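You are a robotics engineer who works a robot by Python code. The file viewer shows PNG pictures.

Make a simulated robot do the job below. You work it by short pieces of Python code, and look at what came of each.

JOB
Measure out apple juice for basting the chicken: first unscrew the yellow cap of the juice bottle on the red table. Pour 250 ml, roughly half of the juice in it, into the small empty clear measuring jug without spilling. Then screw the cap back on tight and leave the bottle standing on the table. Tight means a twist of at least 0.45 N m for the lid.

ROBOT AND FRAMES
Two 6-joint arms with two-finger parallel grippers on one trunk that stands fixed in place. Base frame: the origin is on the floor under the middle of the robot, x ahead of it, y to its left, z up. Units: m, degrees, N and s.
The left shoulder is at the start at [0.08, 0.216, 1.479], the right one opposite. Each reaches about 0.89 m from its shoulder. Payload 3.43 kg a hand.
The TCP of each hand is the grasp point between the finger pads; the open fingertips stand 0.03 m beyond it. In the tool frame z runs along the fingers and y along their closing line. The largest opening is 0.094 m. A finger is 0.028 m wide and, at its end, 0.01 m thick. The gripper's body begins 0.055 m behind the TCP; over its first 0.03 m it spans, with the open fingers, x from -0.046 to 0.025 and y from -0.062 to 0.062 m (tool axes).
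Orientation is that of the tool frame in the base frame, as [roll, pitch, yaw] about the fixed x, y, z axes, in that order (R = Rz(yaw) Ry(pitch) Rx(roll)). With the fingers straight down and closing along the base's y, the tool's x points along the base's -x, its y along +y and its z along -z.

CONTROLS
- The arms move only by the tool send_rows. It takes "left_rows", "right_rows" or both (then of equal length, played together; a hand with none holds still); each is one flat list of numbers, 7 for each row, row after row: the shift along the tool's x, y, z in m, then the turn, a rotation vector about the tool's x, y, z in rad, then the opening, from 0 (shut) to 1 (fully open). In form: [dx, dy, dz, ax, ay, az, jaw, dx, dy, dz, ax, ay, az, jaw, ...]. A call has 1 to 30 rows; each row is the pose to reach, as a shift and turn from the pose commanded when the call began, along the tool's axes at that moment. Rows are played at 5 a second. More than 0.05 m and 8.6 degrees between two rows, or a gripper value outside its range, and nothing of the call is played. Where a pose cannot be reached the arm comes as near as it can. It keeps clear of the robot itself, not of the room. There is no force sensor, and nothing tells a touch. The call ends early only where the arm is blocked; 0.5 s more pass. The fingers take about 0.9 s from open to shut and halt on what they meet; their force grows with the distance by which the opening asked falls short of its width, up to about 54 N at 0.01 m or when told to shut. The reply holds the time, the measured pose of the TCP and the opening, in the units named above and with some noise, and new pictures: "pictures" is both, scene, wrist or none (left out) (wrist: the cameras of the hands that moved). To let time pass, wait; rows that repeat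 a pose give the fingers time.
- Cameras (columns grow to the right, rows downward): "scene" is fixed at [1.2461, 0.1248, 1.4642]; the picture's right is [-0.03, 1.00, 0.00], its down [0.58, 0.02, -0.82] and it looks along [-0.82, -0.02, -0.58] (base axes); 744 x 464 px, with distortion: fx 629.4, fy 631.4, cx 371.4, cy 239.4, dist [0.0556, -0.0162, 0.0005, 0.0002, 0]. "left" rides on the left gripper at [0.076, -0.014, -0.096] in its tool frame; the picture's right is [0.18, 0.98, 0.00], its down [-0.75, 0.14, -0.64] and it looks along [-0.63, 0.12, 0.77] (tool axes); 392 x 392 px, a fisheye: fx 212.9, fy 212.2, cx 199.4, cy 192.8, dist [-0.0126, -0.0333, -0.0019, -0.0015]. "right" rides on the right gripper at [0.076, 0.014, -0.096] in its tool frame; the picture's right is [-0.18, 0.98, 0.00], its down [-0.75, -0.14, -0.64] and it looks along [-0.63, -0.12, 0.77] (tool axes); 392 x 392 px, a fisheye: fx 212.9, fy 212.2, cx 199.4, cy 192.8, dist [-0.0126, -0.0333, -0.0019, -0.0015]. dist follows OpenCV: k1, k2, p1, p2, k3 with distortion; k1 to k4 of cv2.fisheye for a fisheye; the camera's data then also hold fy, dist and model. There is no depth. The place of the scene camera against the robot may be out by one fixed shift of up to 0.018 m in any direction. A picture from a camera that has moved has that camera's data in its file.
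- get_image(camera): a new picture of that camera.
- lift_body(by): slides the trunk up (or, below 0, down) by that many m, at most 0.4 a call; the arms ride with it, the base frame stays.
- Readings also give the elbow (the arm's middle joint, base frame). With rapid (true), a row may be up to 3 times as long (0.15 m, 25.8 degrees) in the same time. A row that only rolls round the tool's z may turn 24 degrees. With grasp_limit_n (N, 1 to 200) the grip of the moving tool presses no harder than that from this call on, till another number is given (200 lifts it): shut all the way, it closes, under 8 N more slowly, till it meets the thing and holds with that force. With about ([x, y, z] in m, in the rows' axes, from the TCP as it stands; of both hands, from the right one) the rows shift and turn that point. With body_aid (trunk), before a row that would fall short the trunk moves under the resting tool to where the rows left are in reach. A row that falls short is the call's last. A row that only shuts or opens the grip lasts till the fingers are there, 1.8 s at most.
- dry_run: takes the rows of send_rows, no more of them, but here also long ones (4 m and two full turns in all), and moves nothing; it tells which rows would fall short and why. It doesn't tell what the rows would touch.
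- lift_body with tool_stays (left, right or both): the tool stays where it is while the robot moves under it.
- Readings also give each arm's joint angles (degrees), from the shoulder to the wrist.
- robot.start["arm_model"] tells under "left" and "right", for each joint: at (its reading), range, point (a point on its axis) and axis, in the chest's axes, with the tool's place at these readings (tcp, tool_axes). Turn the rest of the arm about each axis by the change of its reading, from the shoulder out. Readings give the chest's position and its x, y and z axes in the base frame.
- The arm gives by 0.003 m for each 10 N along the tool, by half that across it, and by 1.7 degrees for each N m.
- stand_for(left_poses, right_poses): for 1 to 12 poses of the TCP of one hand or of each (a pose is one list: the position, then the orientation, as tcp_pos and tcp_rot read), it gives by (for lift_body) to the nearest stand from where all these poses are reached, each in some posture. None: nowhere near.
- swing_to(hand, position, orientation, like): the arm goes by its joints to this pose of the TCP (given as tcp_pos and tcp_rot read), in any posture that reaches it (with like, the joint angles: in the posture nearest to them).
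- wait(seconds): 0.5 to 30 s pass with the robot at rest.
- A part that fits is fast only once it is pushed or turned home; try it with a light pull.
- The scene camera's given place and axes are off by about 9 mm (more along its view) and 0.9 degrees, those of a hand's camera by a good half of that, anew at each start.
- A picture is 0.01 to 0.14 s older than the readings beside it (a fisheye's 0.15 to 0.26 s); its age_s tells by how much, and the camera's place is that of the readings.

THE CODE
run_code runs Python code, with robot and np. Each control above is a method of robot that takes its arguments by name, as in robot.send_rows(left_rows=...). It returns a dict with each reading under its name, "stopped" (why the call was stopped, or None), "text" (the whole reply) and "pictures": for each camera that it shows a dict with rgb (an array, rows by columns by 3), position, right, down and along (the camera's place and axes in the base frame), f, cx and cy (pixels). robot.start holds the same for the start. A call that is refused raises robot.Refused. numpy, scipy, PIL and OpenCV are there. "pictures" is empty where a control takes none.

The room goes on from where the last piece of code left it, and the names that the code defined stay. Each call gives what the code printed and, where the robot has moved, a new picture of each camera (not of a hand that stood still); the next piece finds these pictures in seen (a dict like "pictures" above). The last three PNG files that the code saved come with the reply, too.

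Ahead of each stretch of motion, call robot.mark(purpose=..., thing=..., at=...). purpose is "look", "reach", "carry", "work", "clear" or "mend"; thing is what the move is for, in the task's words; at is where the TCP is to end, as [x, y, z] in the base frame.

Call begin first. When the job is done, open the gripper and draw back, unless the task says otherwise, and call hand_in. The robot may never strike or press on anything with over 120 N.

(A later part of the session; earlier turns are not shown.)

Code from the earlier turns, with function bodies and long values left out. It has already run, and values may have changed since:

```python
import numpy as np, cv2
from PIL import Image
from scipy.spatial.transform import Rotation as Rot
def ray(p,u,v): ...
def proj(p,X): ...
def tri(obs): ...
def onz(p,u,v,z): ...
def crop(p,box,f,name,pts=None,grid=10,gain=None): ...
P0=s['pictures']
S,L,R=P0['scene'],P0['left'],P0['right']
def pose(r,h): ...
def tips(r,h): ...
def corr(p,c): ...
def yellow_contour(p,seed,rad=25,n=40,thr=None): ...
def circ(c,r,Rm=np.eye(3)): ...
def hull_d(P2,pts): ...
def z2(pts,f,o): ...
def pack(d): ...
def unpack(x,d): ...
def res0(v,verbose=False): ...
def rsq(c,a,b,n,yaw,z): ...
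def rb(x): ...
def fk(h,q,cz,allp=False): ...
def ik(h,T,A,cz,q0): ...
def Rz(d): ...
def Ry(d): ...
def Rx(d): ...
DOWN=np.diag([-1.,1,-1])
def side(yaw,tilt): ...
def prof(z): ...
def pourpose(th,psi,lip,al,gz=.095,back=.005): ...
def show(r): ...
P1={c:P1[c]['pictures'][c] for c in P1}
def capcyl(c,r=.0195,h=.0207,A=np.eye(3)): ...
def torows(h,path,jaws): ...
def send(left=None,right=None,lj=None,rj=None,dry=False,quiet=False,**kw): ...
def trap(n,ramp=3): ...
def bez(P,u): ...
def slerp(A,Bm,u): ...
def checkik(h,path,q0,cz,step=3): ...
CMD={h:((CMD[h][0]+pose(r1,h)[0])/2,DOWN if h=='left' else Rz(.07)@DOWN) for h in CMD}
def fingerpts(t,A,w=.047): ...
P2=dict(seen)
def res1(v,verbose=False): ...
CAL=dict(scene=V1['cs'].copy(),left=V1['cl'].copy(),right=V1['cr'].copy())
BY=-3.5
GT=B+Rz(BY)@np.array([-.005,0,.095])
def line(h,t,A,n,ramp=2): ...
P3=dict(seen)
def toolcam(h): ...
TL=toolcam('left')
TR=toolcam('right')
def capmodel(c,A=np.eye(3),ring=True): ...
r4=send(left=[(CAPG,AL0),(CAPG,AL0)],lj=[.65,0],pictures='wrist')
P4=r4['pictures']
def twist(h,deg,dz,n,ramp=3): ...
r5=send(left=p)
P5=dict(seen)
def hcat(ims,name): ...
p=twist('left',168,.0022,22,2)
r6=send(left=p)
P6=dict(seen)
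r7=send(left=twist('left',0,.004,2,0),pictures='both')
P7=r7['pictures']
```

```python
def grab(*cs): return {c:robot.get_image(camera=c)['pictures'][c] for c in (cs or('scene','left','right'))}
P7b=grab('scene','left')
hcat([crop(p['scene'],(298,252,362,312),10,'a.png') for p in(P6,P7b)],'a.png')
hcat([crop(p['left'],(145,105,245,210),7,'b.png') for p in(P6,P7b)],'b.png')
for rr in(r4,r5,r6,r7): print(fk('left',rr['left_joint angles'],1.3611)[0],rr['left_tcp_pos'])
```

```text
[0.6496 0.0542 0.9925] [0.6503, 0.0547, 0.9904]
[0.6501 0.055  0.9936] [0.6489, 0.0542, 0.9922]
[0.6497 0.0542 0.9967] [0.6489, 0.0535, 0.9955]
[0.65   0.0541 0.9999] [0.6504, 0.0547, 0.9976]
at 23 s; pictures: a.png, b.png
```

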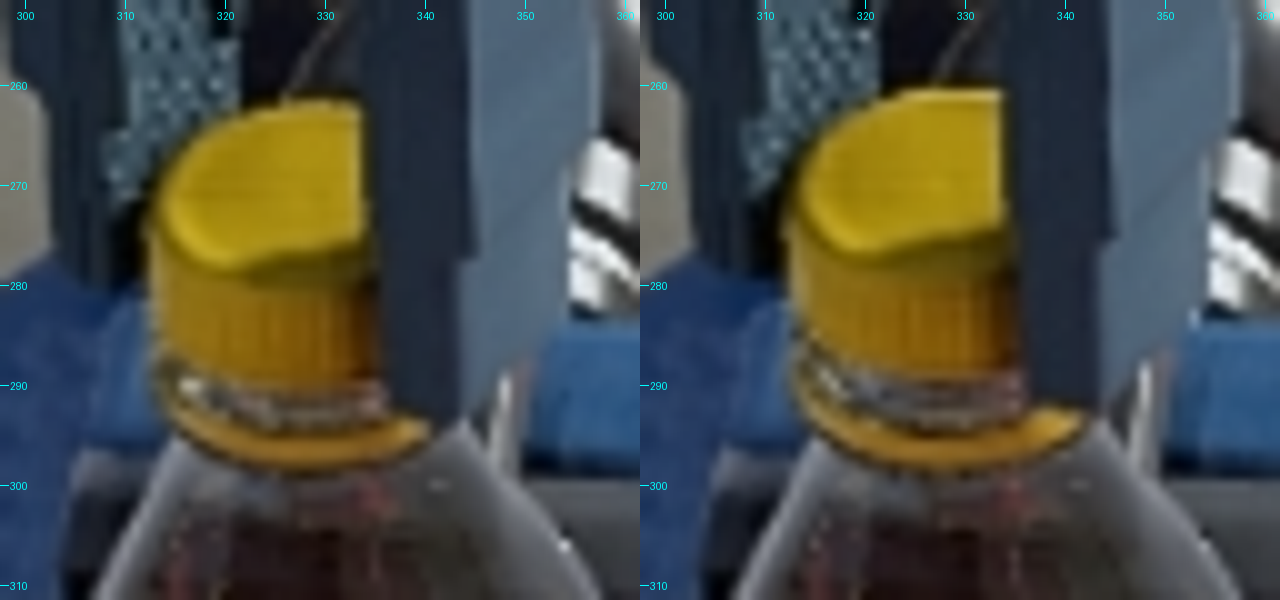

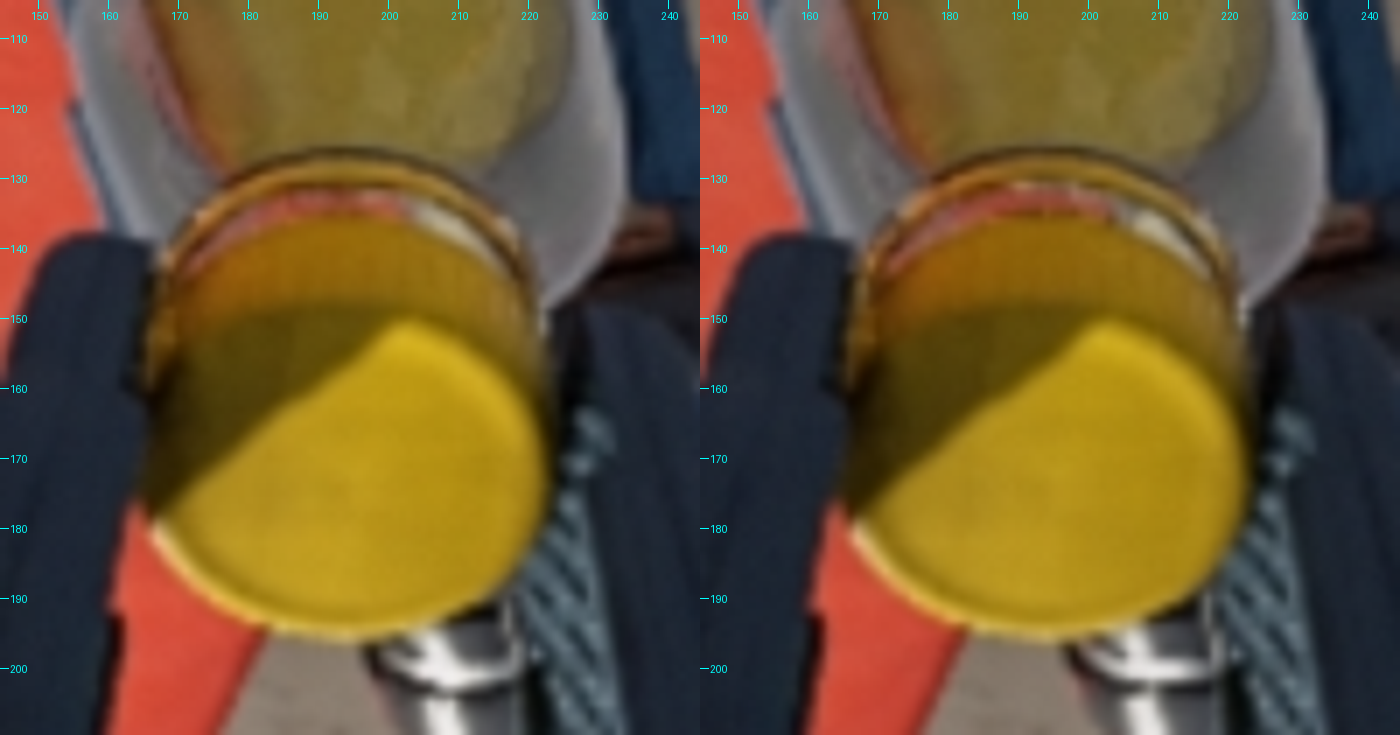

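```python
J=np.array([.7786,.2118,.8848]);TZ=.7395
# scale marks from the scene and right pictures
mkS={1000:(894,678,968,695),750:(888,757,957,772),500:(879,835,945,852),250:(870,917,932,935),125:(892,966,925,978),375:(905,883,937,892)}
def onjug(p,u,v,far=True):
    o,d=ray(p,u,v);ts=np.arange(.05,1.1,.0001);X=o+ts[:,None]*d
    rr=np.interp(X[:,2],[TZ,J[2]],[.050,.0585]);ins=np.where(np.linalg.norm(X[:,:2]-J[:2],axis=1)<rr)[0]
    return X[ins[-1] if far else ins[0]]
Sc=corr(S,CAL['scene']);MK={}
for k,m in mkS.items():
    MK[k]=np.array([onjug(Sc,*z2([m[:2]],5,(280,250))[0]),onjug(Sc,*z2([m[2:]],5,(280,250))[0])]);print(k,MK[k].round(4).tolist())
HB=.2345 # lip above the base
def pourpose(th,psi,lip):
    Rb=Rz(psi)@Rx(-th);o=lip-Rb@np.array([0,.015,HB])
    return o+Rb@np.array([-.005,0,.095]),Rb@side(0,15)
def bottlepts(t,A):
    Rb=A@side(0,15).T;o=t-Rb@np.array([-.005,0,.095])
    P=np.vstack([rsq((0,0),prof(z)[0]+.0015,prof(z)[0]+.0015,prof(z)[1],0,z) for z in np.arange(0,.2351,.005)])
    return P@Rb.T+o
def handpts(t,A,w=.039):
    g=[np.mgrid[-.014:.0141:.007,0:.0201:.01,-.055:.0301:.005].reshape(3,-1).T]
    f=g[0].copy();f[:,1]+=w;f2=f*[1,-1,1]
    bd=np.mgrid[-.046:.0251:.0071,-.066:.0661:.011,-.125:-.0549:.01].reshape(3,-1).T
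    return np.r_[f,f2,bd]@A.T+t
from scipy.spatial import cKDTree
hd=np.array([.767-J[0],.118-J[1]]);hd/=np.linalg.norm(hd);hp=np.array([-hd[1],hd[0]])
jp=np.vstack([circ([*J[:2],z],np.interp(z,[TZ,J[2]],[.05,.0595])) for z in np.arange(J[2],TZ,-.01)]+[[[*(J[:2]+hd*r_+hp*w_),.879] for r_ in np.arange(.058,.101,.004) for w_ in(-.009,0,.009)]]+[[[*(J[:2]+hd*.102+hp*w_),z] for z in np.arange(.77,.875,.005) for w_ in(-.009,0,.009)]])
JT=cKDTree(jp)
print('handle top',tri([(Sc,*z2([(560,812)],5,(280,250))[0]),(corr(P1['left'],CAL['left']),133,158.5)]), tri([(Sc,374,415),(corr(L,CAL['left']),138,123)]))
q0=r7['right_joint angles']
for psi in(0,10):
  for th,dz in((60,.075),(70,.055),(76,.045),(82,.035),(90,.03)):
    t,A=pourpose(th,psi,J+Rz(psi)@np.array([0,-.025,dz]))
    q,e,m=ik('right',t,A,1.235,[-32,45,0,35,-90,-47,20])
    print(psi,th,t.round(3),q.round(),round(e,3),'clear',JT.query(bottlepts(t,A))[0].min().round(3),JT.query(handpts(t,A))[0].min().round(3),'mark px',proj(TR,(MK[250]-t)@A).round().tolist(),'bottom',proj(TR,(np.array([[*J[:2],TZ]])-t)@A).round().tolist())
```

```text
1000 [[0.7217, 0.2178, 0.8635], [0.7265, 0.2355, 0.8636]]
750 [[0.7234, 0.2182, 0.8365], [0.728, 0.235, 0.8371]]
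500 [[0.725, 0.2179, 0.8087], [0.7295, 0.2343, 0.8085]]
250 [[0.7267, 0.2176, 0.7785], [0.731, 0.2334, 0.7776]]
125 [[0.7289, 0.2244, 0.7616], [0.7319, 0.2328, 0.7611]]
375 [[0.7273, 0.2255, 0.7932], [0.7301, 0.2334, 0.7935]]
handle top (array([0.7747, 0.1376, 0.8744]), [0.0022, 0.0022]) (array([0.7741, 0.1162, 0.8677]), [0.0011, 0.0011])
0 60 [0.774 0.058 0.903] [-33.  44.   0.  40. -85. -46.  30.] 0.0 clear 0.009 0.008 mark px [[411.0, 249.0], [408.0, 254.0]] bottom [[406.0, 196.0]]
0 70 [0.774 0.051 0.906] [-33.  43.   0.  40. -89. -46.  24.] 0.0 clear 0.008 0.023 mark px [[392.0, 280.0], [389.0, 285.0]] bottom [[395.0, 230.0]]
0 76 [0.774 0.048 0.911] [-32.  43.   0.  40. -91. -47.  19.] 0.0 clear 0.008 0.025 mark px [[381.0, 295.0], [377.0, 299.0]] bottom [[387.0, 247.0]]
0 82 [0.774 0.047 0.915] [-32.  43.   0.  40. -94. -47.  15.] 0.0 clear 0.007 0.025 mark px [[369.0, 308.0], [365.0, 312.0]] bottom [[377.0, 262.0]]
0 90 [0.774 0.047 0.93 ] [-32.  43.   0.  42. -95. -48.   7.] 0.0 clear 0.013 0.025 mark px [[358.0, 320.0], [353.0, 323.0]] bottom [[368.0, 278.0]]
10 60 [0.8   0.06  0.903] [-29.  44.   0.  39. -86. -32.  29.] 0.0 clear 0.012 0.008 mark px [[409.0, 253.0], [406.0, 255.0]] bottom [[406.0, 196.0]]
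10 70 [0.802 0.052 0.906] [-29.  44.   0.  38. -92. -33.  25.] 0.0 clear 0.01 0.01 mark px [[390.0, 284.0], [387.0, 286.0]] bottom [[395.0, 230.0]]
10 76 [0.802 0.049 0.911] [-28.  44.   0.  38. -95. -33.  22.] 0.0 clear 0.01 0.008 mark px [[379.0, 298.0], [375.0, 300.0]] bottom [[387.0, 247.0]]
10 82 [0.802 0.048 0.915] [-28.  44.   0.  38. -98. -34.  18.] 0.0 clear 0.009 0.009 mark px [[366.0, 311.0], [362.0, 312.0]] bottom [[377.0, 262.0]]
10 90 [0.802 0.049 0.93 ] [-29.  44.   0.  40. -99. -34.  11.] 0.0 clear 0.014 0.013 mark px [[355.0, 322.0], [349.0, 324.0]] bottom [[368.0, 278.0]]
at 23 s; pictures: none, as the robot has not moved
```

```python
tL,AL=CMD['left'];PARK=np.array([.645,.35,1.02]);ABOVE=np.array([tL[0],tL[1],1.02])
up=[(tL+[0,0,d],AL) for d in(.004,.011,.018)]
pth=up+[(bez([tL+[0,0,.018],ABOVE+[0,.0,.004],PARK],u**.6),AL) for u in trap(11,3)]
print([p[0].round(3).tolist() for p in pth])
print(np.linalg.norm(np.diff([p[0] for p in pth],axis=0),axis=1))
checkik('left',pth,r7['left_joint angles'],1.361)
send(left=pth,dry=True);
```

```text
[[0.65, 0.055, 1.002], [0.65, 0.055, 1.009], [0.65, 0.055, 1.016], [0.65, 0.059, 1.018], [0.65, 0.072, 1.019], [0.649, 0.094, 1.02], [0.649, 0.128, 1.021], [0.648, 0.164, 1.021], [0.647, 0.203, 1.021], [0.647, 0.243, 1.021], [0.646, 0.285, 1.021], [0.646, 0.317, 1.02], [0.645, 0.339, 1.02], [0.645, 0.35, 1.02]]
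[0.007  0.007  0.0049 0.0127 0.0224 0.0335 0.0364 0.0385 0.0403 0.0418 0.0322 0.0219 0.011 ]
0 [0.65  0.055 1.002] [ -16.   45.    0.   66.    0. -111.  166.] err 0.0 margin 4.4
3 [0.65  0.059 1.018] [ -15.   45.    0.   68.    0. -113.  165.] err 0.0 margin 2.0
6 [0.649 0.128 1.021] [  -9.   43.    0.   73.    0. -116.  159.] err 0.0 margin -0.9
9 [0.647 0.243 1.021] [   3.   41.    0.   76.   -0. -117.  147.] err 0.0 margin -2.2
12 [0.645 0.339 1.02 ] [  12.   43.    0.   72.   -0. -115.  138.] err 0.0 margin -0.3
13 [0.645 0.35  1.02 ] [  13.   44.    0.   71.   -0. -115.  137.] err 0.0 margin 0.0
left hand would fall short: row 7, 8, 9, 10, 11, 12, 13, 14 (row 7: joint 5 at its end (1 is at the shoulder); short by 0.012 m and 0.0 degrees; another posture of the arm reaches the last pose; with body_aid the robot looks for a place from which the rows are in reach)
at 23 s; pictures: scene
```

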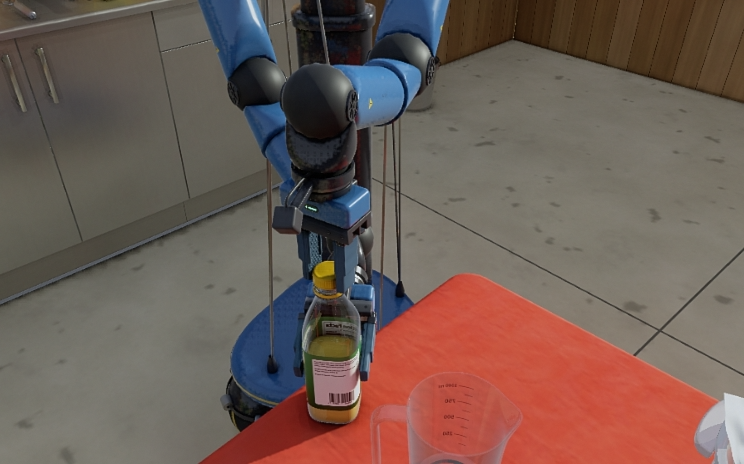

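```python
PARK=np.array([.665,.36,1.016])
up=[(tL+[0,0,d],AL) for d in(.004,.011,.018)]
pth=up+[(bez([tL+[0,0,.018],ABOVE+[0.005,.02,.002],[.705,.21,1.018],PARK],u**.75),AL) for u in trap(12,3)]
print(np.linalg.norm(np.diff([p[0] for p in pth],axis=0),axis=1))
checkik('left',pth,r7['left_joint angles'],1.361)
d=send(left=pth,dry=True)
if 'every row is in reach' in d['text']:
    robot.mark(purpose='carry',thing='yellow cap',at=PARK.tolist())
    LPATH=pth
    r8=send(left=pth)
```

```text
[0.007  0.007  0.006  0.0121 0.0209 0.0314 0.034  0.0357 0.0367 0.0374 0.0379 0.0287 0.0193 0.0097]
0 [0.65  0.055 1.002] [ -16.   45.    0.   66.    0. -111.  166.] err 0.0 margin 4.4
3 [0.651 0.06  1.017] [ -15.   46.    0.   67.    0. -113.  165.] err 0.0 margin 2.3
6 [0.668 0.123 1.019] [  -9.   46.    0.   66.    0. -112.  159.] err 0.0 margin 2.6
9 [0.68  0.228 1.018] [   1.   47.    0.   64.   -0. -111.  149.] err 0.0 margin 3.7
12 [0.672 0.332 1.016] [  11.   48.    0.   63.   -0. -111.  139.] err 0.0 margin 4.3
14 [0.665 0.36  1.016] [  14.   47.    0.   63.   -0. -111.  136.] err 0.0 margin 4.3
every row is in reach
t 26.7 stopped None chest z 1.3611
left [0.6649 0.3602 1.0152] [-179.9, 0.2, -30.0] w 0.0395 q [13.8, 47.5, 0.0, 63.3, -0.2, -110.8, 136.2] | err mm [-0.1  0.2 -0.8] deg [ 0.19  0.12 -0.  ]
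right [0.6458 0.0537 0.8353] [179.5, 75.0, 176.1] w 0.0777 q [-37.4, 25.0, 0.0, 41.7, -94.6, -39.3, 108.7] | err mm [-0.2 -1.4  0.8] deg [ 0.13 -0.01  0.08]
at 27 s; pictures: scene, left
```

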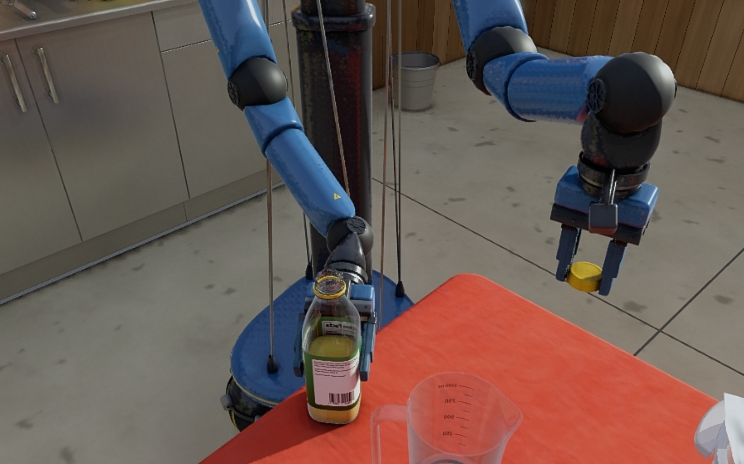

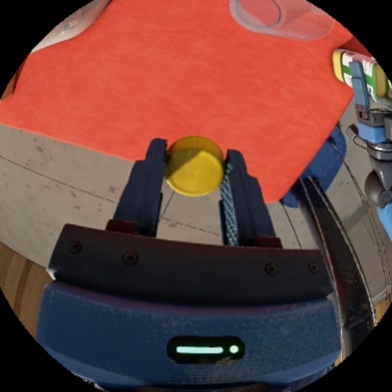

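```python
P8=dict(seen)
robot.mark(purpose='carry',thing='juice bottle',at=[.774,.05,.915])
r9=robot.lift_body(by=-.126,tool_stays='right')
CMD['left']=(CMD['left'][0]+[0,0,-.126],CMD['left'][1])
show(r9);print(r9['text'][:300])
crop(P8['scene'],(298,252,362,312),12,'a.png')
```

```text
t 29.1 stopped None chest z 1.2375
left [0.6653 0.3597 0.8902] [-179.9, 0.2, -30.0] w 0.0395 q [13.8, 47.4, 0.0, 63.1, -0.2, -110.6, 136.2] | err mm [ 0.3 -0.3  0.2] deg [ 0.19  0.12 -0.  ]
right [0.6454 0.0537 0.8352] [179.5, 74.9, 176.1] w 0.0777 q [-37.4, 17.5, 0.0, 76.6, -63.8, -44.7, 68.1] | err mm [-0.6 -1.4  0.7] deg [0.14 0.09 0.08]
clock: 29.1
left_tcp_pos: [0.6653, 0.3597, 0.8902]
left_tcp_rot: [-179.9, 0.2, -30.0]
left_gripper_width: 0.0395
left_joint angles: [13.8, 47.4, 0.0, 63.1, -0.2, -110.6, 136.2]
left_elbow: [0.3628, 0.2838, 1.018]
right_tcp_pos: [0.6454, 0.0537, 0.8352]
right_tcp_rot: [179.5, 74.9, 176.1]
right_gripp
at 29 s; pictures: scene, left, a.png
```

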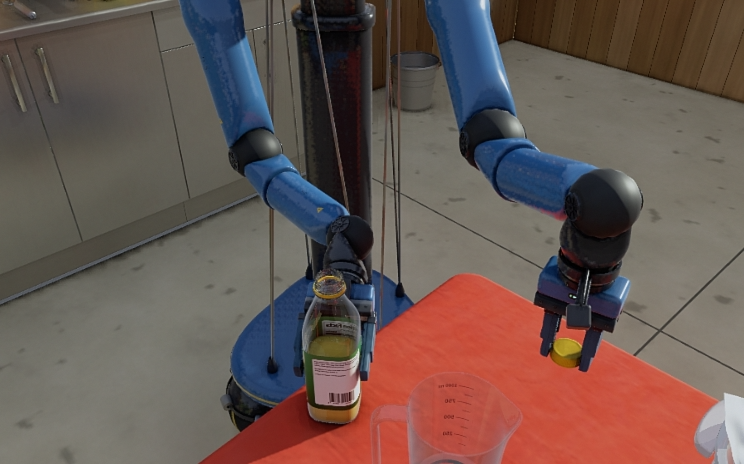

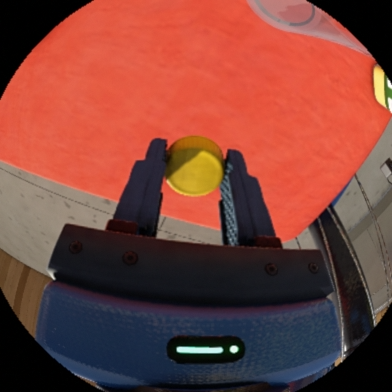

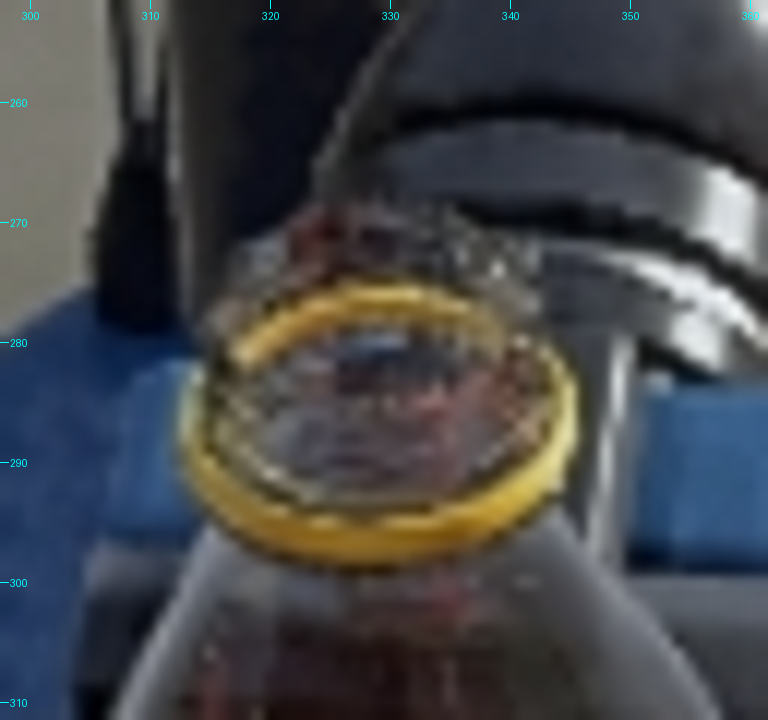

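```python
P9=dict(seen)
def lipat(th): return J+np.array([0,np.interp(th,[55,70,95],[-.034,-.027,-.022]),np.interp(th,[55,60,70,76,82,86,90,95],[.10,.087,.063,.052,.043,.038,.035,.035])])
def pp(th): return pourpose(th,0,lipat(th))
TH1=68;tE,AE=pp(TH1)
def carry(u):
    t=bez([GT,GT+[0,-.005,.09],[.70,.03,.94],[.765,.045,.935],tE],u)
    w=np.clip((u-.08)/.92,0,1);w=w*w*(3-2*w)*.6+.4*w
    return t,Rz(BY*(1-w))@Rx(-TH1*w)@side(0,15)
CP=[carry(u) for u in trap(18,4)]
tLp,ALp=CMD['left'];LP=np.r_[handpts(tLp,ALp,.02),circ(tLp+ALp@np.array([.076,-.014,-.096]),.03)];LT=cKDTree(LP)
for t,A in CP:
    bp=bottlepts(t,A);hp_=handpts(t,A)
    print(t.round(3),'jug',JT.query(bp)[0].min().round(3),JT.query(hp_)[0].min().round(3),'left',LT.query(np.r_[bp,hp_])[0].min().round(3),'table',(bp[:,2].min()-TZ).round(3))
checkik('right',CP+[pp(t) for t in(75,80,85,90,95)],r9['right_joint angles'],1.2375)
send(right=CP+[pp(t) for t in(75,80,85,90,95)],dry=True);
```

```text
[0.646 0.055 0.84 ] jug 0.076 0.075 left 0.179 table 0.005
[0.647 0.054 0.849] jug 0.076 0.074 left 0.178 table 0.015
[0.648 0.053 0.862] jug 0.075 0.073 left 0.176 table 0.028
[0.652 0.051 0.877] jug 0.073 0.07 left 0.173 table 0.042
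[0.659 0.048 0.893] jug 0.069 0.065 left 0.171 table 0.056
[0.668 0.046 0.906] jug 0.065 0.059 left 0.168 table 0.066
[0.679 0.044 0.915] jug 0.062 0.051 left 0.164 table 0.075
[0.691 0.042 0.922] jug 0.06 0.044 left 0.161 table 0.082
[0.704 0.042 0.927] jug 0.057 0.037 left 0.157 table 0.088
[0.717 0.041 0.929] jug 0.054 0.032 left 0.153 table 0.094
[0.73  0.042 0.93 ] jug 0.051 0.031 left 0.149 table 0.099
[0.742 0.043 0.929] jug 0.047 0.03 left 0.144 table 0.103
[0.753 0.044 0.927] jug 0.04 0.028 left 0.135 table 0.106
[0.763 0.046 0.924] jug 0.033 0.025 left 0.13 table 0.108
[0.768 0.047 0.921] jug 0.027 0.023 left 0.128 table 0.108
[0.772 0.048 0.918] jug 0.023 0.023 left 0.127 table 0.107
[0.773 0.049 0.915] jug 0.019 0.023 left 0.127 table 0.106
[0.774 0.049 0.914] jug 0.018 0.023 left 0.127 table 0.106
0 [0.646 0.055 0.84 ] [-37.  18.   0.  77. -63. -45.  67.] err 0.0 margin 69.6
3 [0.652 0.051 0.877] [-37.  18.   0.  83. -58. -48.  57.] err 0.0 margin 64.1
6 [0.679 0.044 0.915] [-35.  23.   0.  82. -57. -51.  39.] err 0.0 margin 63.8
9 [0.717 0.041 0.929] [-34.  30.   0.  73. -63. -50.  25.] err 0.0 margin 64.7
12 [0.753 0.044 0.927] [-33.  37.   0.  58. -74. -47.  19.] err 0.0 margin 55.9
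15 [0.772 0.048 0.918] [-32.  42.   0.  45. -85. -46.  21.] err 0.0 margin 43.4
18 [0.774 0.047 0.917] [-32.  43.   0.  42. -90. -47.  18.] err 0.0 margin 39.7
21 [0.774 0.049 0.935] [-33.  43.   0.  42. -95. -48.   7.] err 0.0 margin 39.7
22 [0.774 0.052 0.947] [-33.  43.   0.  43. -95. -48.   1.] err 0.0 margin 41.1
every row is in reach
at 29 s; pictures: scene
```

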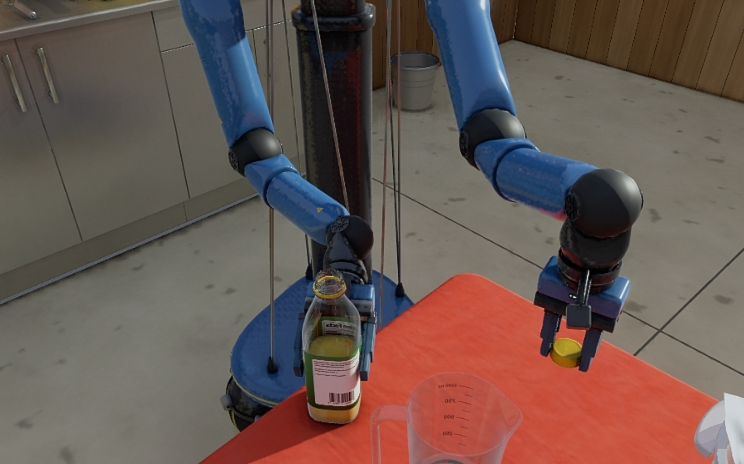

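```python
TH1=66;tE,AE=pp(TH1)
CP=[carry(u) for u in trap(22,6)]
r10=send(right=CP)
```

```text
t 34.6 stopped None chest z 1.2373
left [0.6647 0.36   0.8907] [-179.9, 0.2, -30.0] w 0.0395 q [13.8, 47.3, 0.0, 63.1, -0.2, -110.5, 136.2] | err mm [-0.3  0.   0.7] deg [ 0.19  0.12 -0.  ]
right [0.7735 0.0489 0.9148] [-96.6, 23.3, -106.6] w 0.0777 q [-32.3, 42.3, 0.0, 44.3, -85.0, -46.1, 22.4] | err mm [-0.1 -0.5  0.4] deg [ 0.17 -0.02 -0.24]
at 35 s; pictures: scene, right
```

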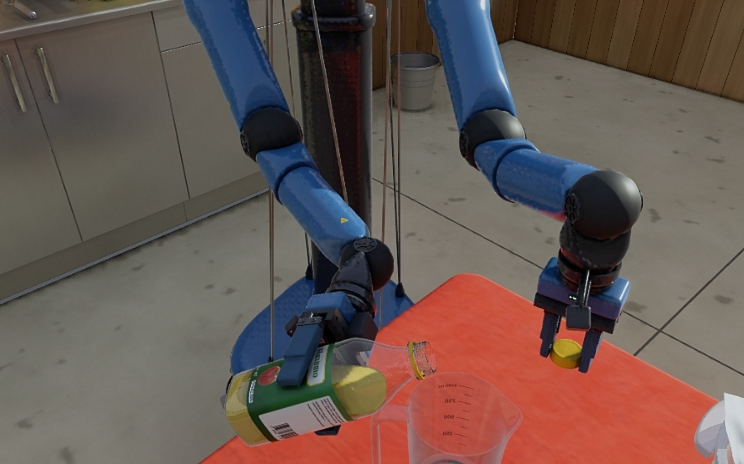

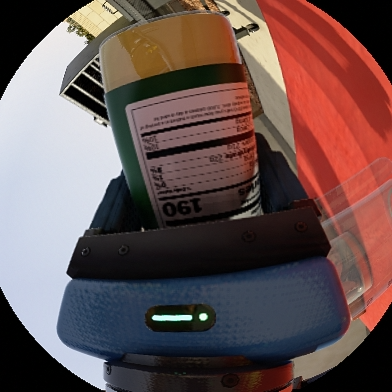

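```python
P10=dict(seen);Sc=corr(P10['scene'],CAL['scene'])
bp=bottlepts(*CMD['right'])
lip=lipat(66)
pts=np.r_[bp[-72::3],bp[:72:3],[lip],np.c_[np.full(20,lip[0]),np.full(20,lip[1]),np.linspace(lip[2],TZ,20)],circ(J,.059)[::3]]
crop(Sc,(215,320,535,464),4,'a.png',proj(Sc,pts))
crop(P10['right'],(280,150,392,350),5,'b.png')
```

```text
at 35 s; pictures: a.png, b.png
```

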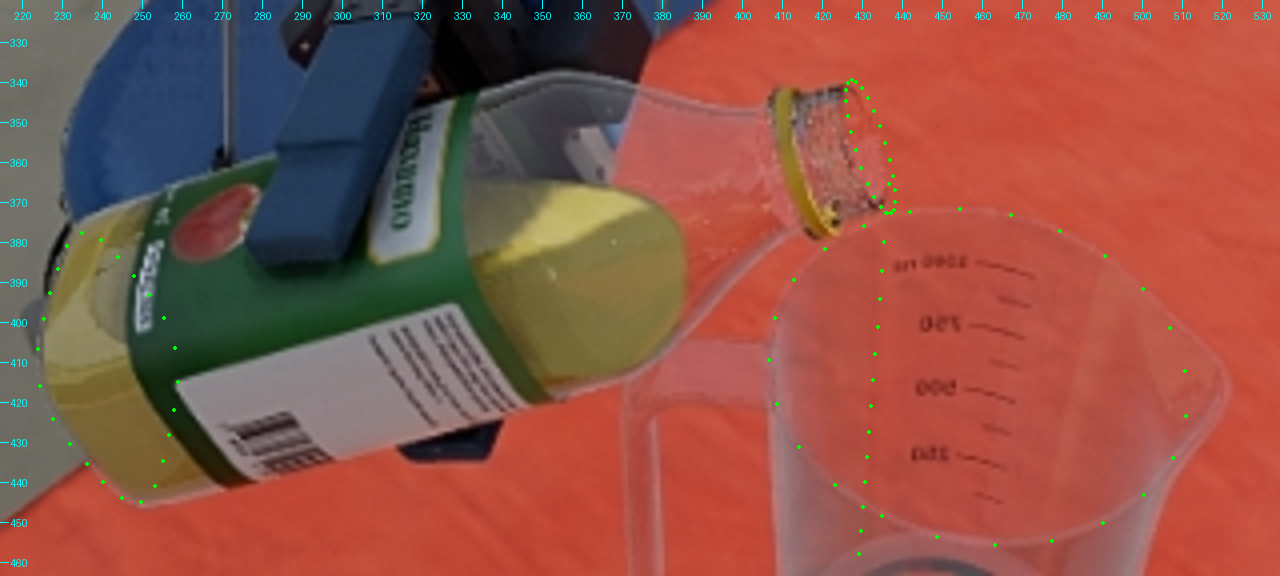

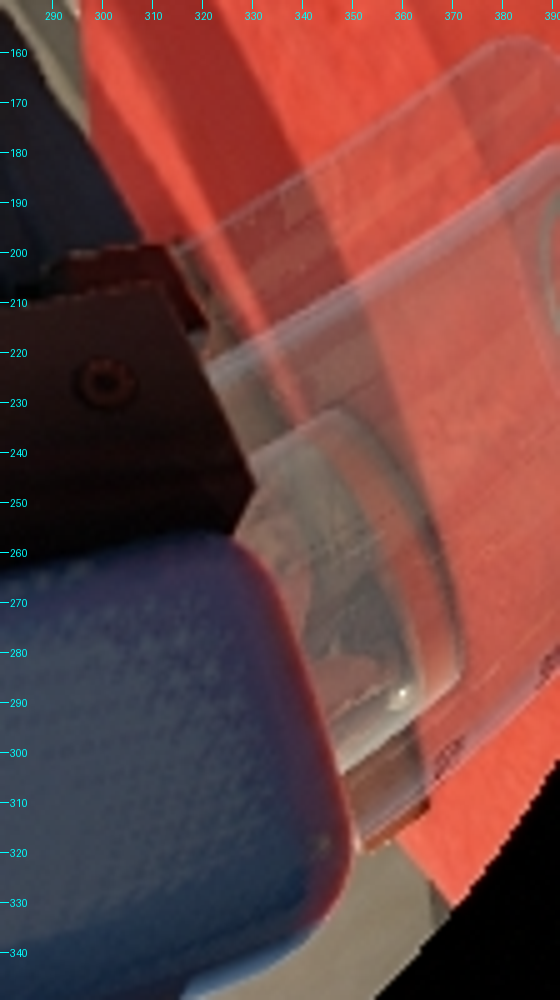

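```python
robot.mark(purpose='work',thing='apple juice into the measuring jug',at=pp(89)[0].tolist())
POUR=[]
def tilt(ths,**kw):
    r=send(right=[pp(t) for t in ths],pictures='both',quiet=True,**kw)
    POUR.append((ths[-1],r['clock'],r['pictures']));t,A=pose(r,'right')
    print('th',ths[-1],'t',r['clock'],r['stopped'],'err',((t-CMD['right'][0])*1000).round(1),np.degrees(Rot.from_matrix(A@CMD['right'][1].T).as_rotvec()).round(2))
    return r
r=tilt([66.7,68,69.8,71.8,73.8,75.6,77.2,78.6,79.7,80.6,81.3,81.9,82.5,83])
crop(r['pictures']['scene'],(330,340,535,464),6,'a.png')
```

```text
th 83 t 37.7 None err [-0.5 -0.3 -0.1] [ 0.01 -0.13 -0.01]
at 38 s; pictures: scene, right, a.png
```

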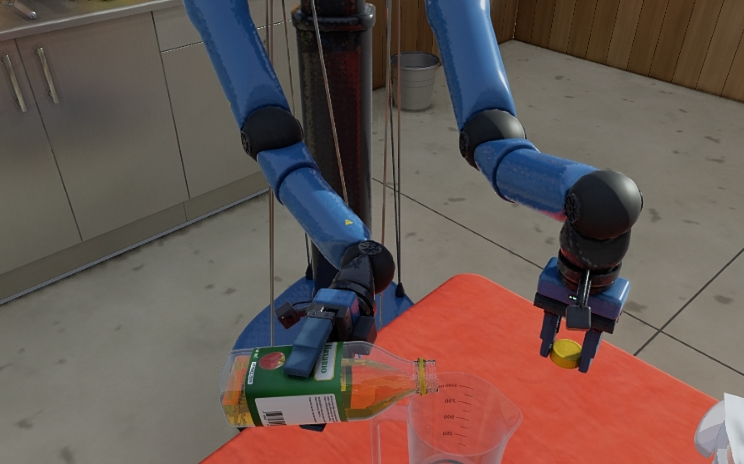

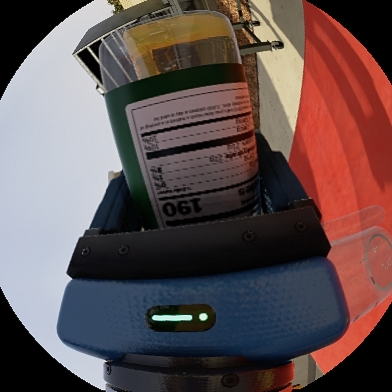

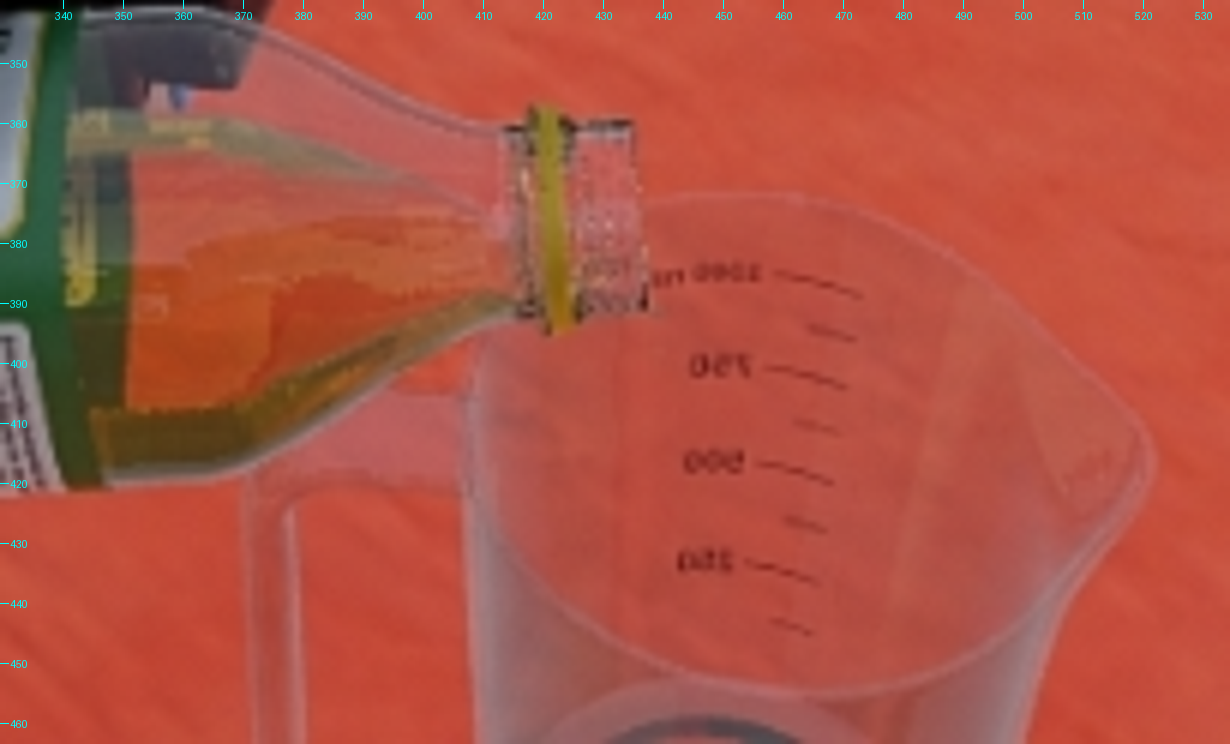

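```python
r=tilt(list(np.linspace(83,86.5,11)[1:]))
crop(r['pictures']['scene'],(330,340,535,464),6,'a.png')
crop(r['pictures']['right'],(310,190,392,350),6,'b.png')
```

```text
th 86.5 t 41.0 None err [-0.5  0.1  0.7] [ 0.1   0.28 -0.16]
at 42 s; pictures: scene, right, a.png, b.png
```

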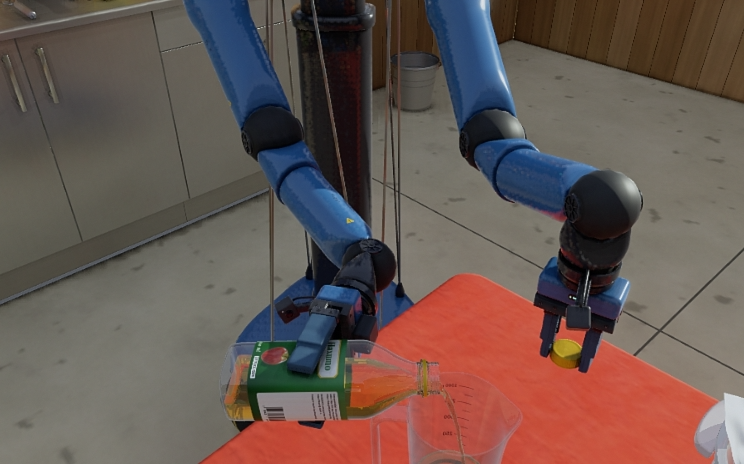

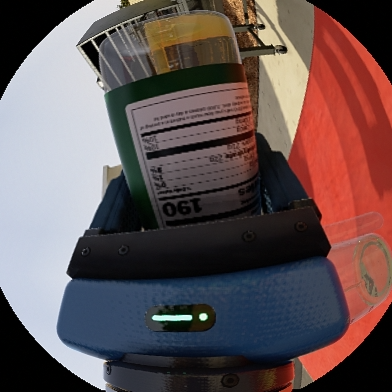

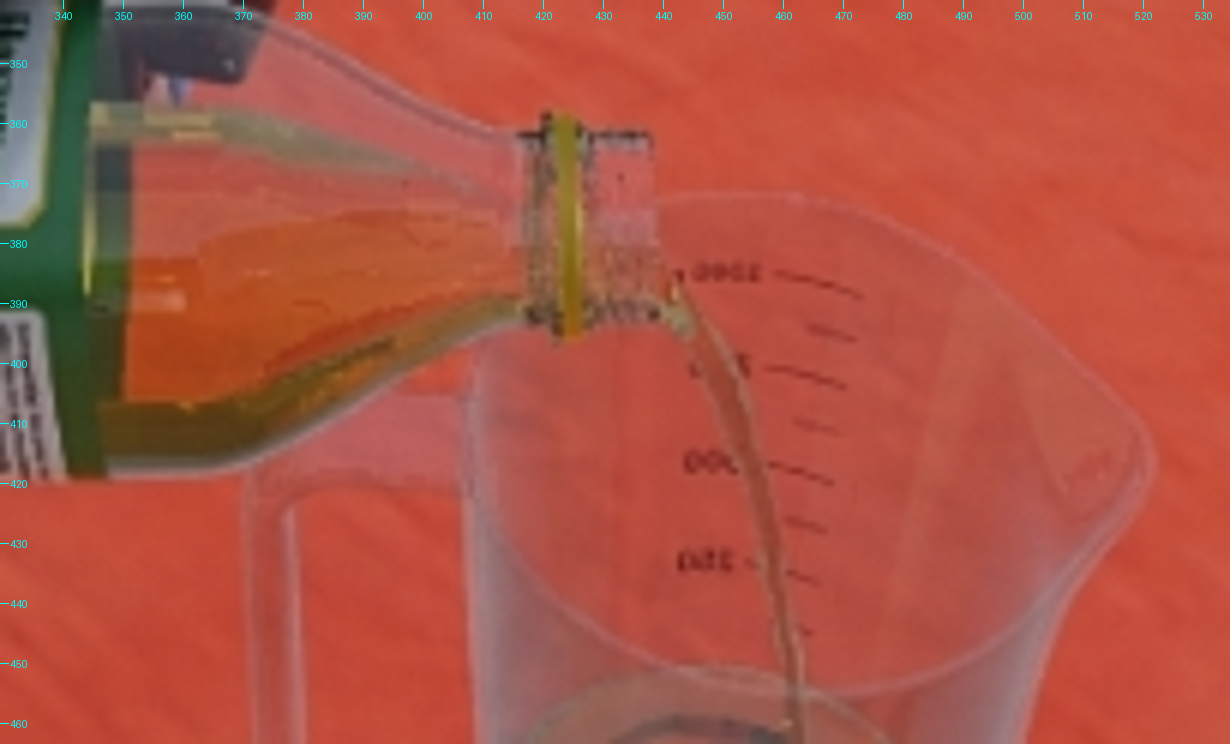

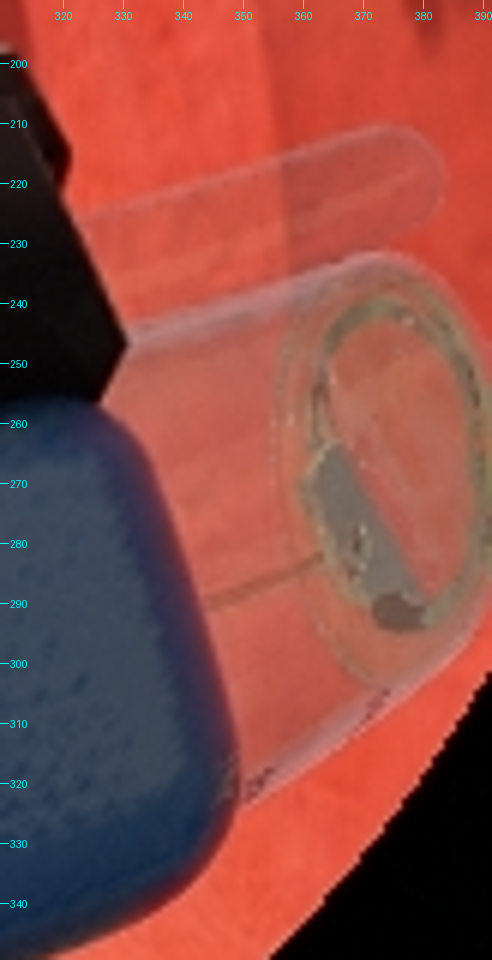

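```python
REF=np.mean([p['scene']['rgb'].astype(float) for p in(P0,P1,P2,P3)],0)
def arc(z,a0=135,a1=215,n=41):
    a=np.radians(np.linspace(a0,a1,n));r_=np.interp(z,[TZ,J[2]],[.050,.0585])-.001
    return np.c_[J[0]+r_*np.cos(a),J[1]+r_*np.sin(a),np.full(n,z)]
from scipy.ndimage import map_coordinates,gaussian_filter1d
ZV=([.7435,.7614,.778,.7933,.8086],[0,125,250,375,500])
def level(p,name='a.png'):
    im=p['rgb'].astype(float);zs=np.arange(.742,.80,.00025)
    def prof_(im):
        return np.array([[map_coordinates(im[...,c],proj(Sc,arc(z))[:,::-1].T,order=1) for c in range(3)] for z in zs])
    D=prof_(im)-prof_(REF);y=np.median(D[:,1]-D[:,2],axis=1)
    pts=np.vstack([proj(Sc,arc(z,150,205,3)) for z in ZV[0][1:4]])
    a_=crop(p,(405,410,505,464),12,name,pts)
    d=np.clip((im-REF)*5+128,0,255).astype(np.uint8)
    b_=crop(dict(rgb=d),(405,410,505,464),12,name,pts)
    Image.fromarray(np.vstack([np.asarray(a_),np.asarray(b_)])).save(name)
    vs=np.interp(zs,*ZV)
    print(' '.join('%d:%.0f'%(v,k) for v,k in zip(vs[::4],y[::4])))
    return vs,y
g=robot.get_image(camera='scene');print(g['taken'])
level(g['pictures']['scene']);
```

```text
0:16 0:15 3:14 10:14 17:13 24:12 31:11 38:10 45:8 52:6 59:5 66:3 73:2 80:1 87:0 94:0 101:-0 108:-0 115:-0 122:-0 129:-0 137:-0 144:-0 152:0 159:0 167:0 174:0 182:-0 189:-0 197:-0 204:-0 212:-0 219:-0 227:-0 234:-0 242:-0 249:-0 258:-0 266:-0 274:-0 282:-0 290:-0 299:-1 307:-1 315:-0 323:-0 331:-0 339:-0 348:-0 356:-0 364:-0 372:-0 380:-0 388:-0 397:-0 405:-0 413:-0 421:-0 429:-0
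at 44 s; pictures: a.png
```

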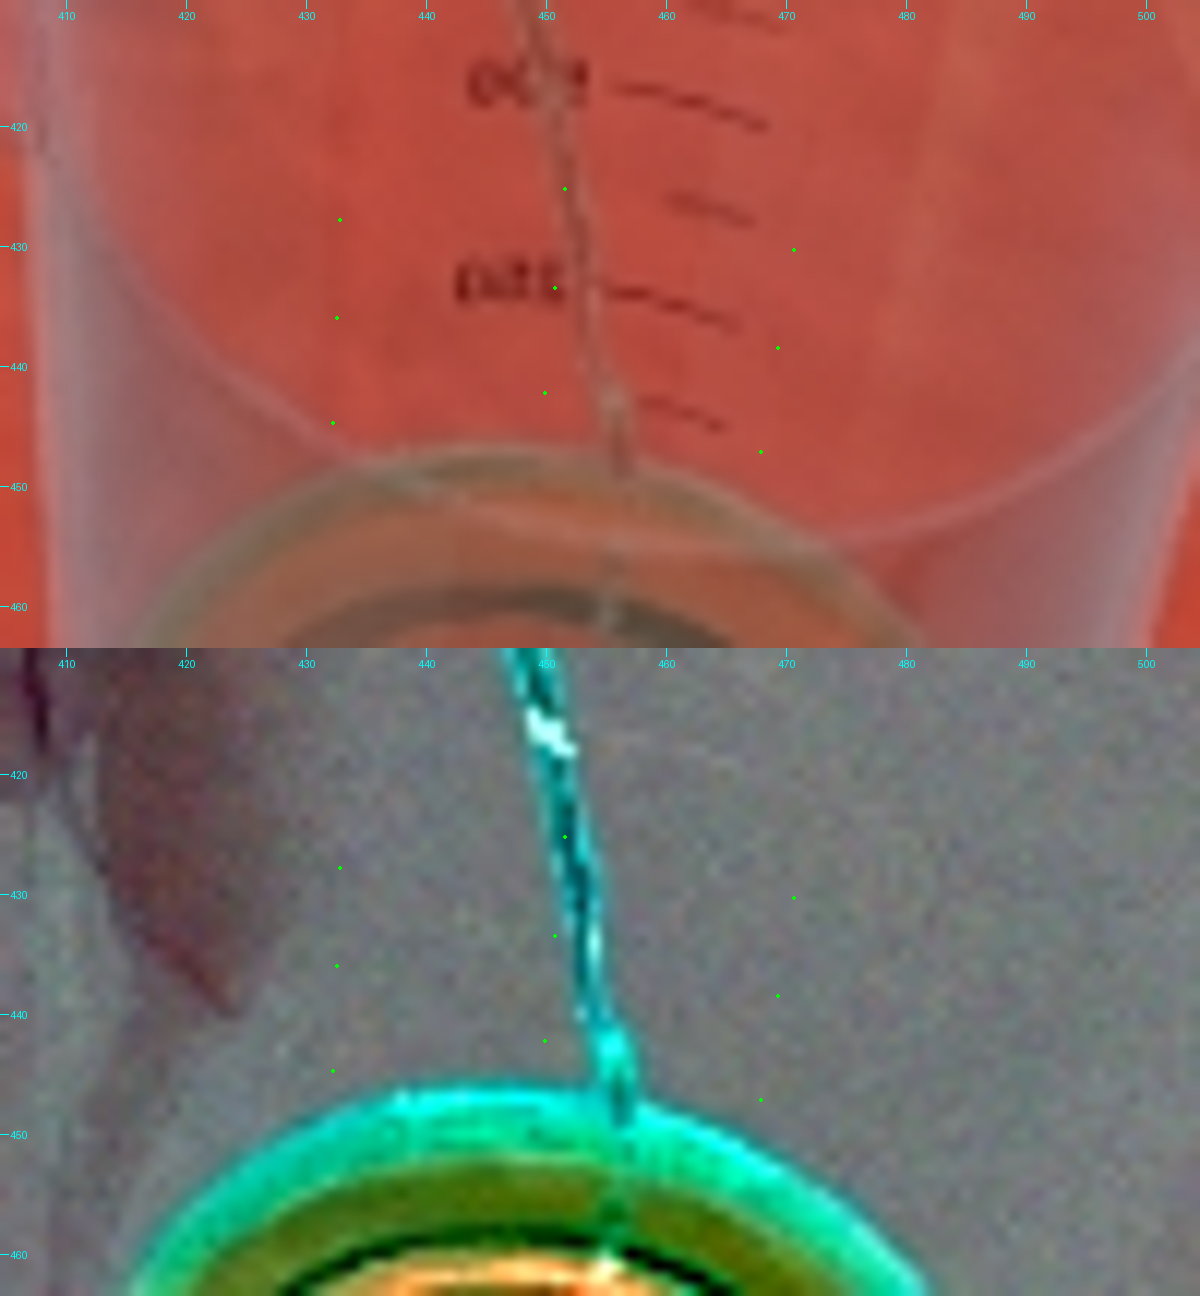

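```python
ZS=np.arange(.742,.80,.00025);VS=np.interp(ZS,*ZV)
PX=np.array([proj(Sc,arc(z,160,215,41))[:,::-1] for z in ZS])
def lev(p):
    im=p['rgb'].astype(float)-REF
    y=np.median(map_coordinates(im[...,1]-.5*im[...,0],PX.reshape(-1,2).T,order=1).reshape(len(ZS),-1),axis=1)
    d=-gaussian_filter1d(y,4,order=1);return round(float(VS[np.argmax(d)]))
print(lev(g['pictures']['scene']))
r=tilt(list(np.linspace(86.5,90,13)[1:]))
print(lev(r['pictures']['scene']))
crop(r['pictures']['scene'],(405,370,525,464),9,'a.png',np.vstack([proj(Sc,arc(z,150,205,3)) for z in ZV[0][1:4]]));
```

```text
72
th 90.0 t 49.6 None err [-0.9 -0.6  1.5] [-0.02  0.32 -0.1 ]
120
at 50 s; pictures: scene, right, a.png
```

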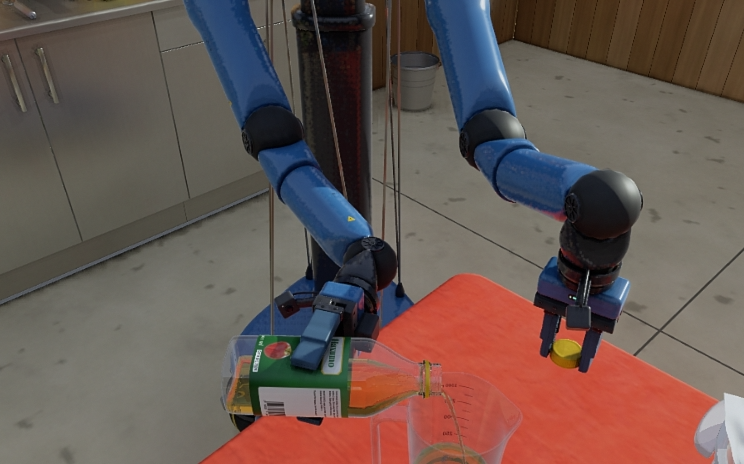

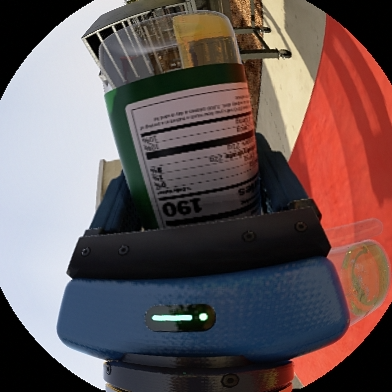

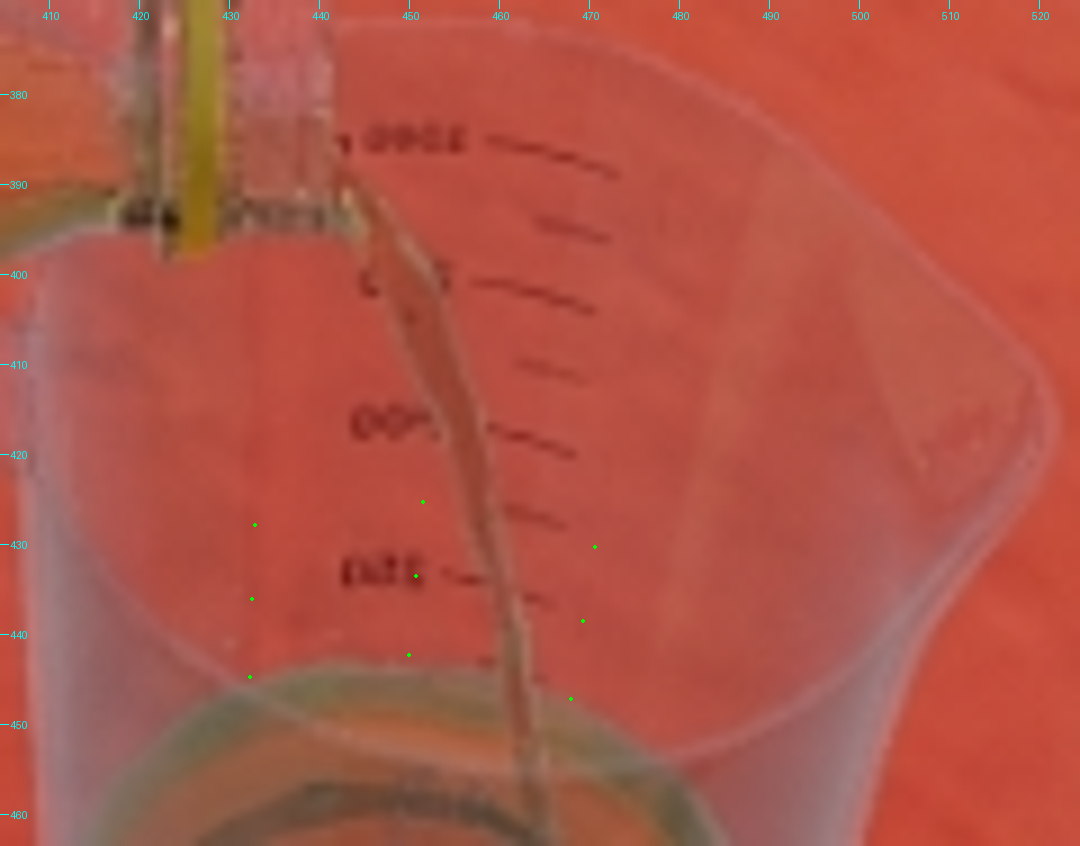

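```python
def lev2(p):
    im=p['rgb'].astype(float)-REF
    out=[]
    for w in([0,1,0],[-1,0,0],[0,0,-1],[-.5,1,0]):
        y=np.median(map_coordinates(im@np.array(w,float),PX.reshape(-1,2).T,order=1).reshape(len(ZS),-1),axis=1)
        out.append(round(float(VS[np.argmax(-gaussian_filter1d(y,3,order=1))])))
    return out
print('seen',lev2(seen['scene']))
r=tilt(list(np.linspace(90,91.5,9)[1:]))
print(lev2(r['pictures']['scene']))
crop(r['pictures']['scene'],(405,400,505,464),11,'a.png',np.vstack([proj(Sc,arc(z,150,205,3)) for z in ZV[0][1:4]]));
```

```text
seen [126, 122, 0, 137]
th 91.5 t 55.0 None err [0.3 0.1 1.5] [-0.13 -0.29 -0.19]
[184, 173, 160, 186]
at 56 s; pictures: scene, right, a.png
```

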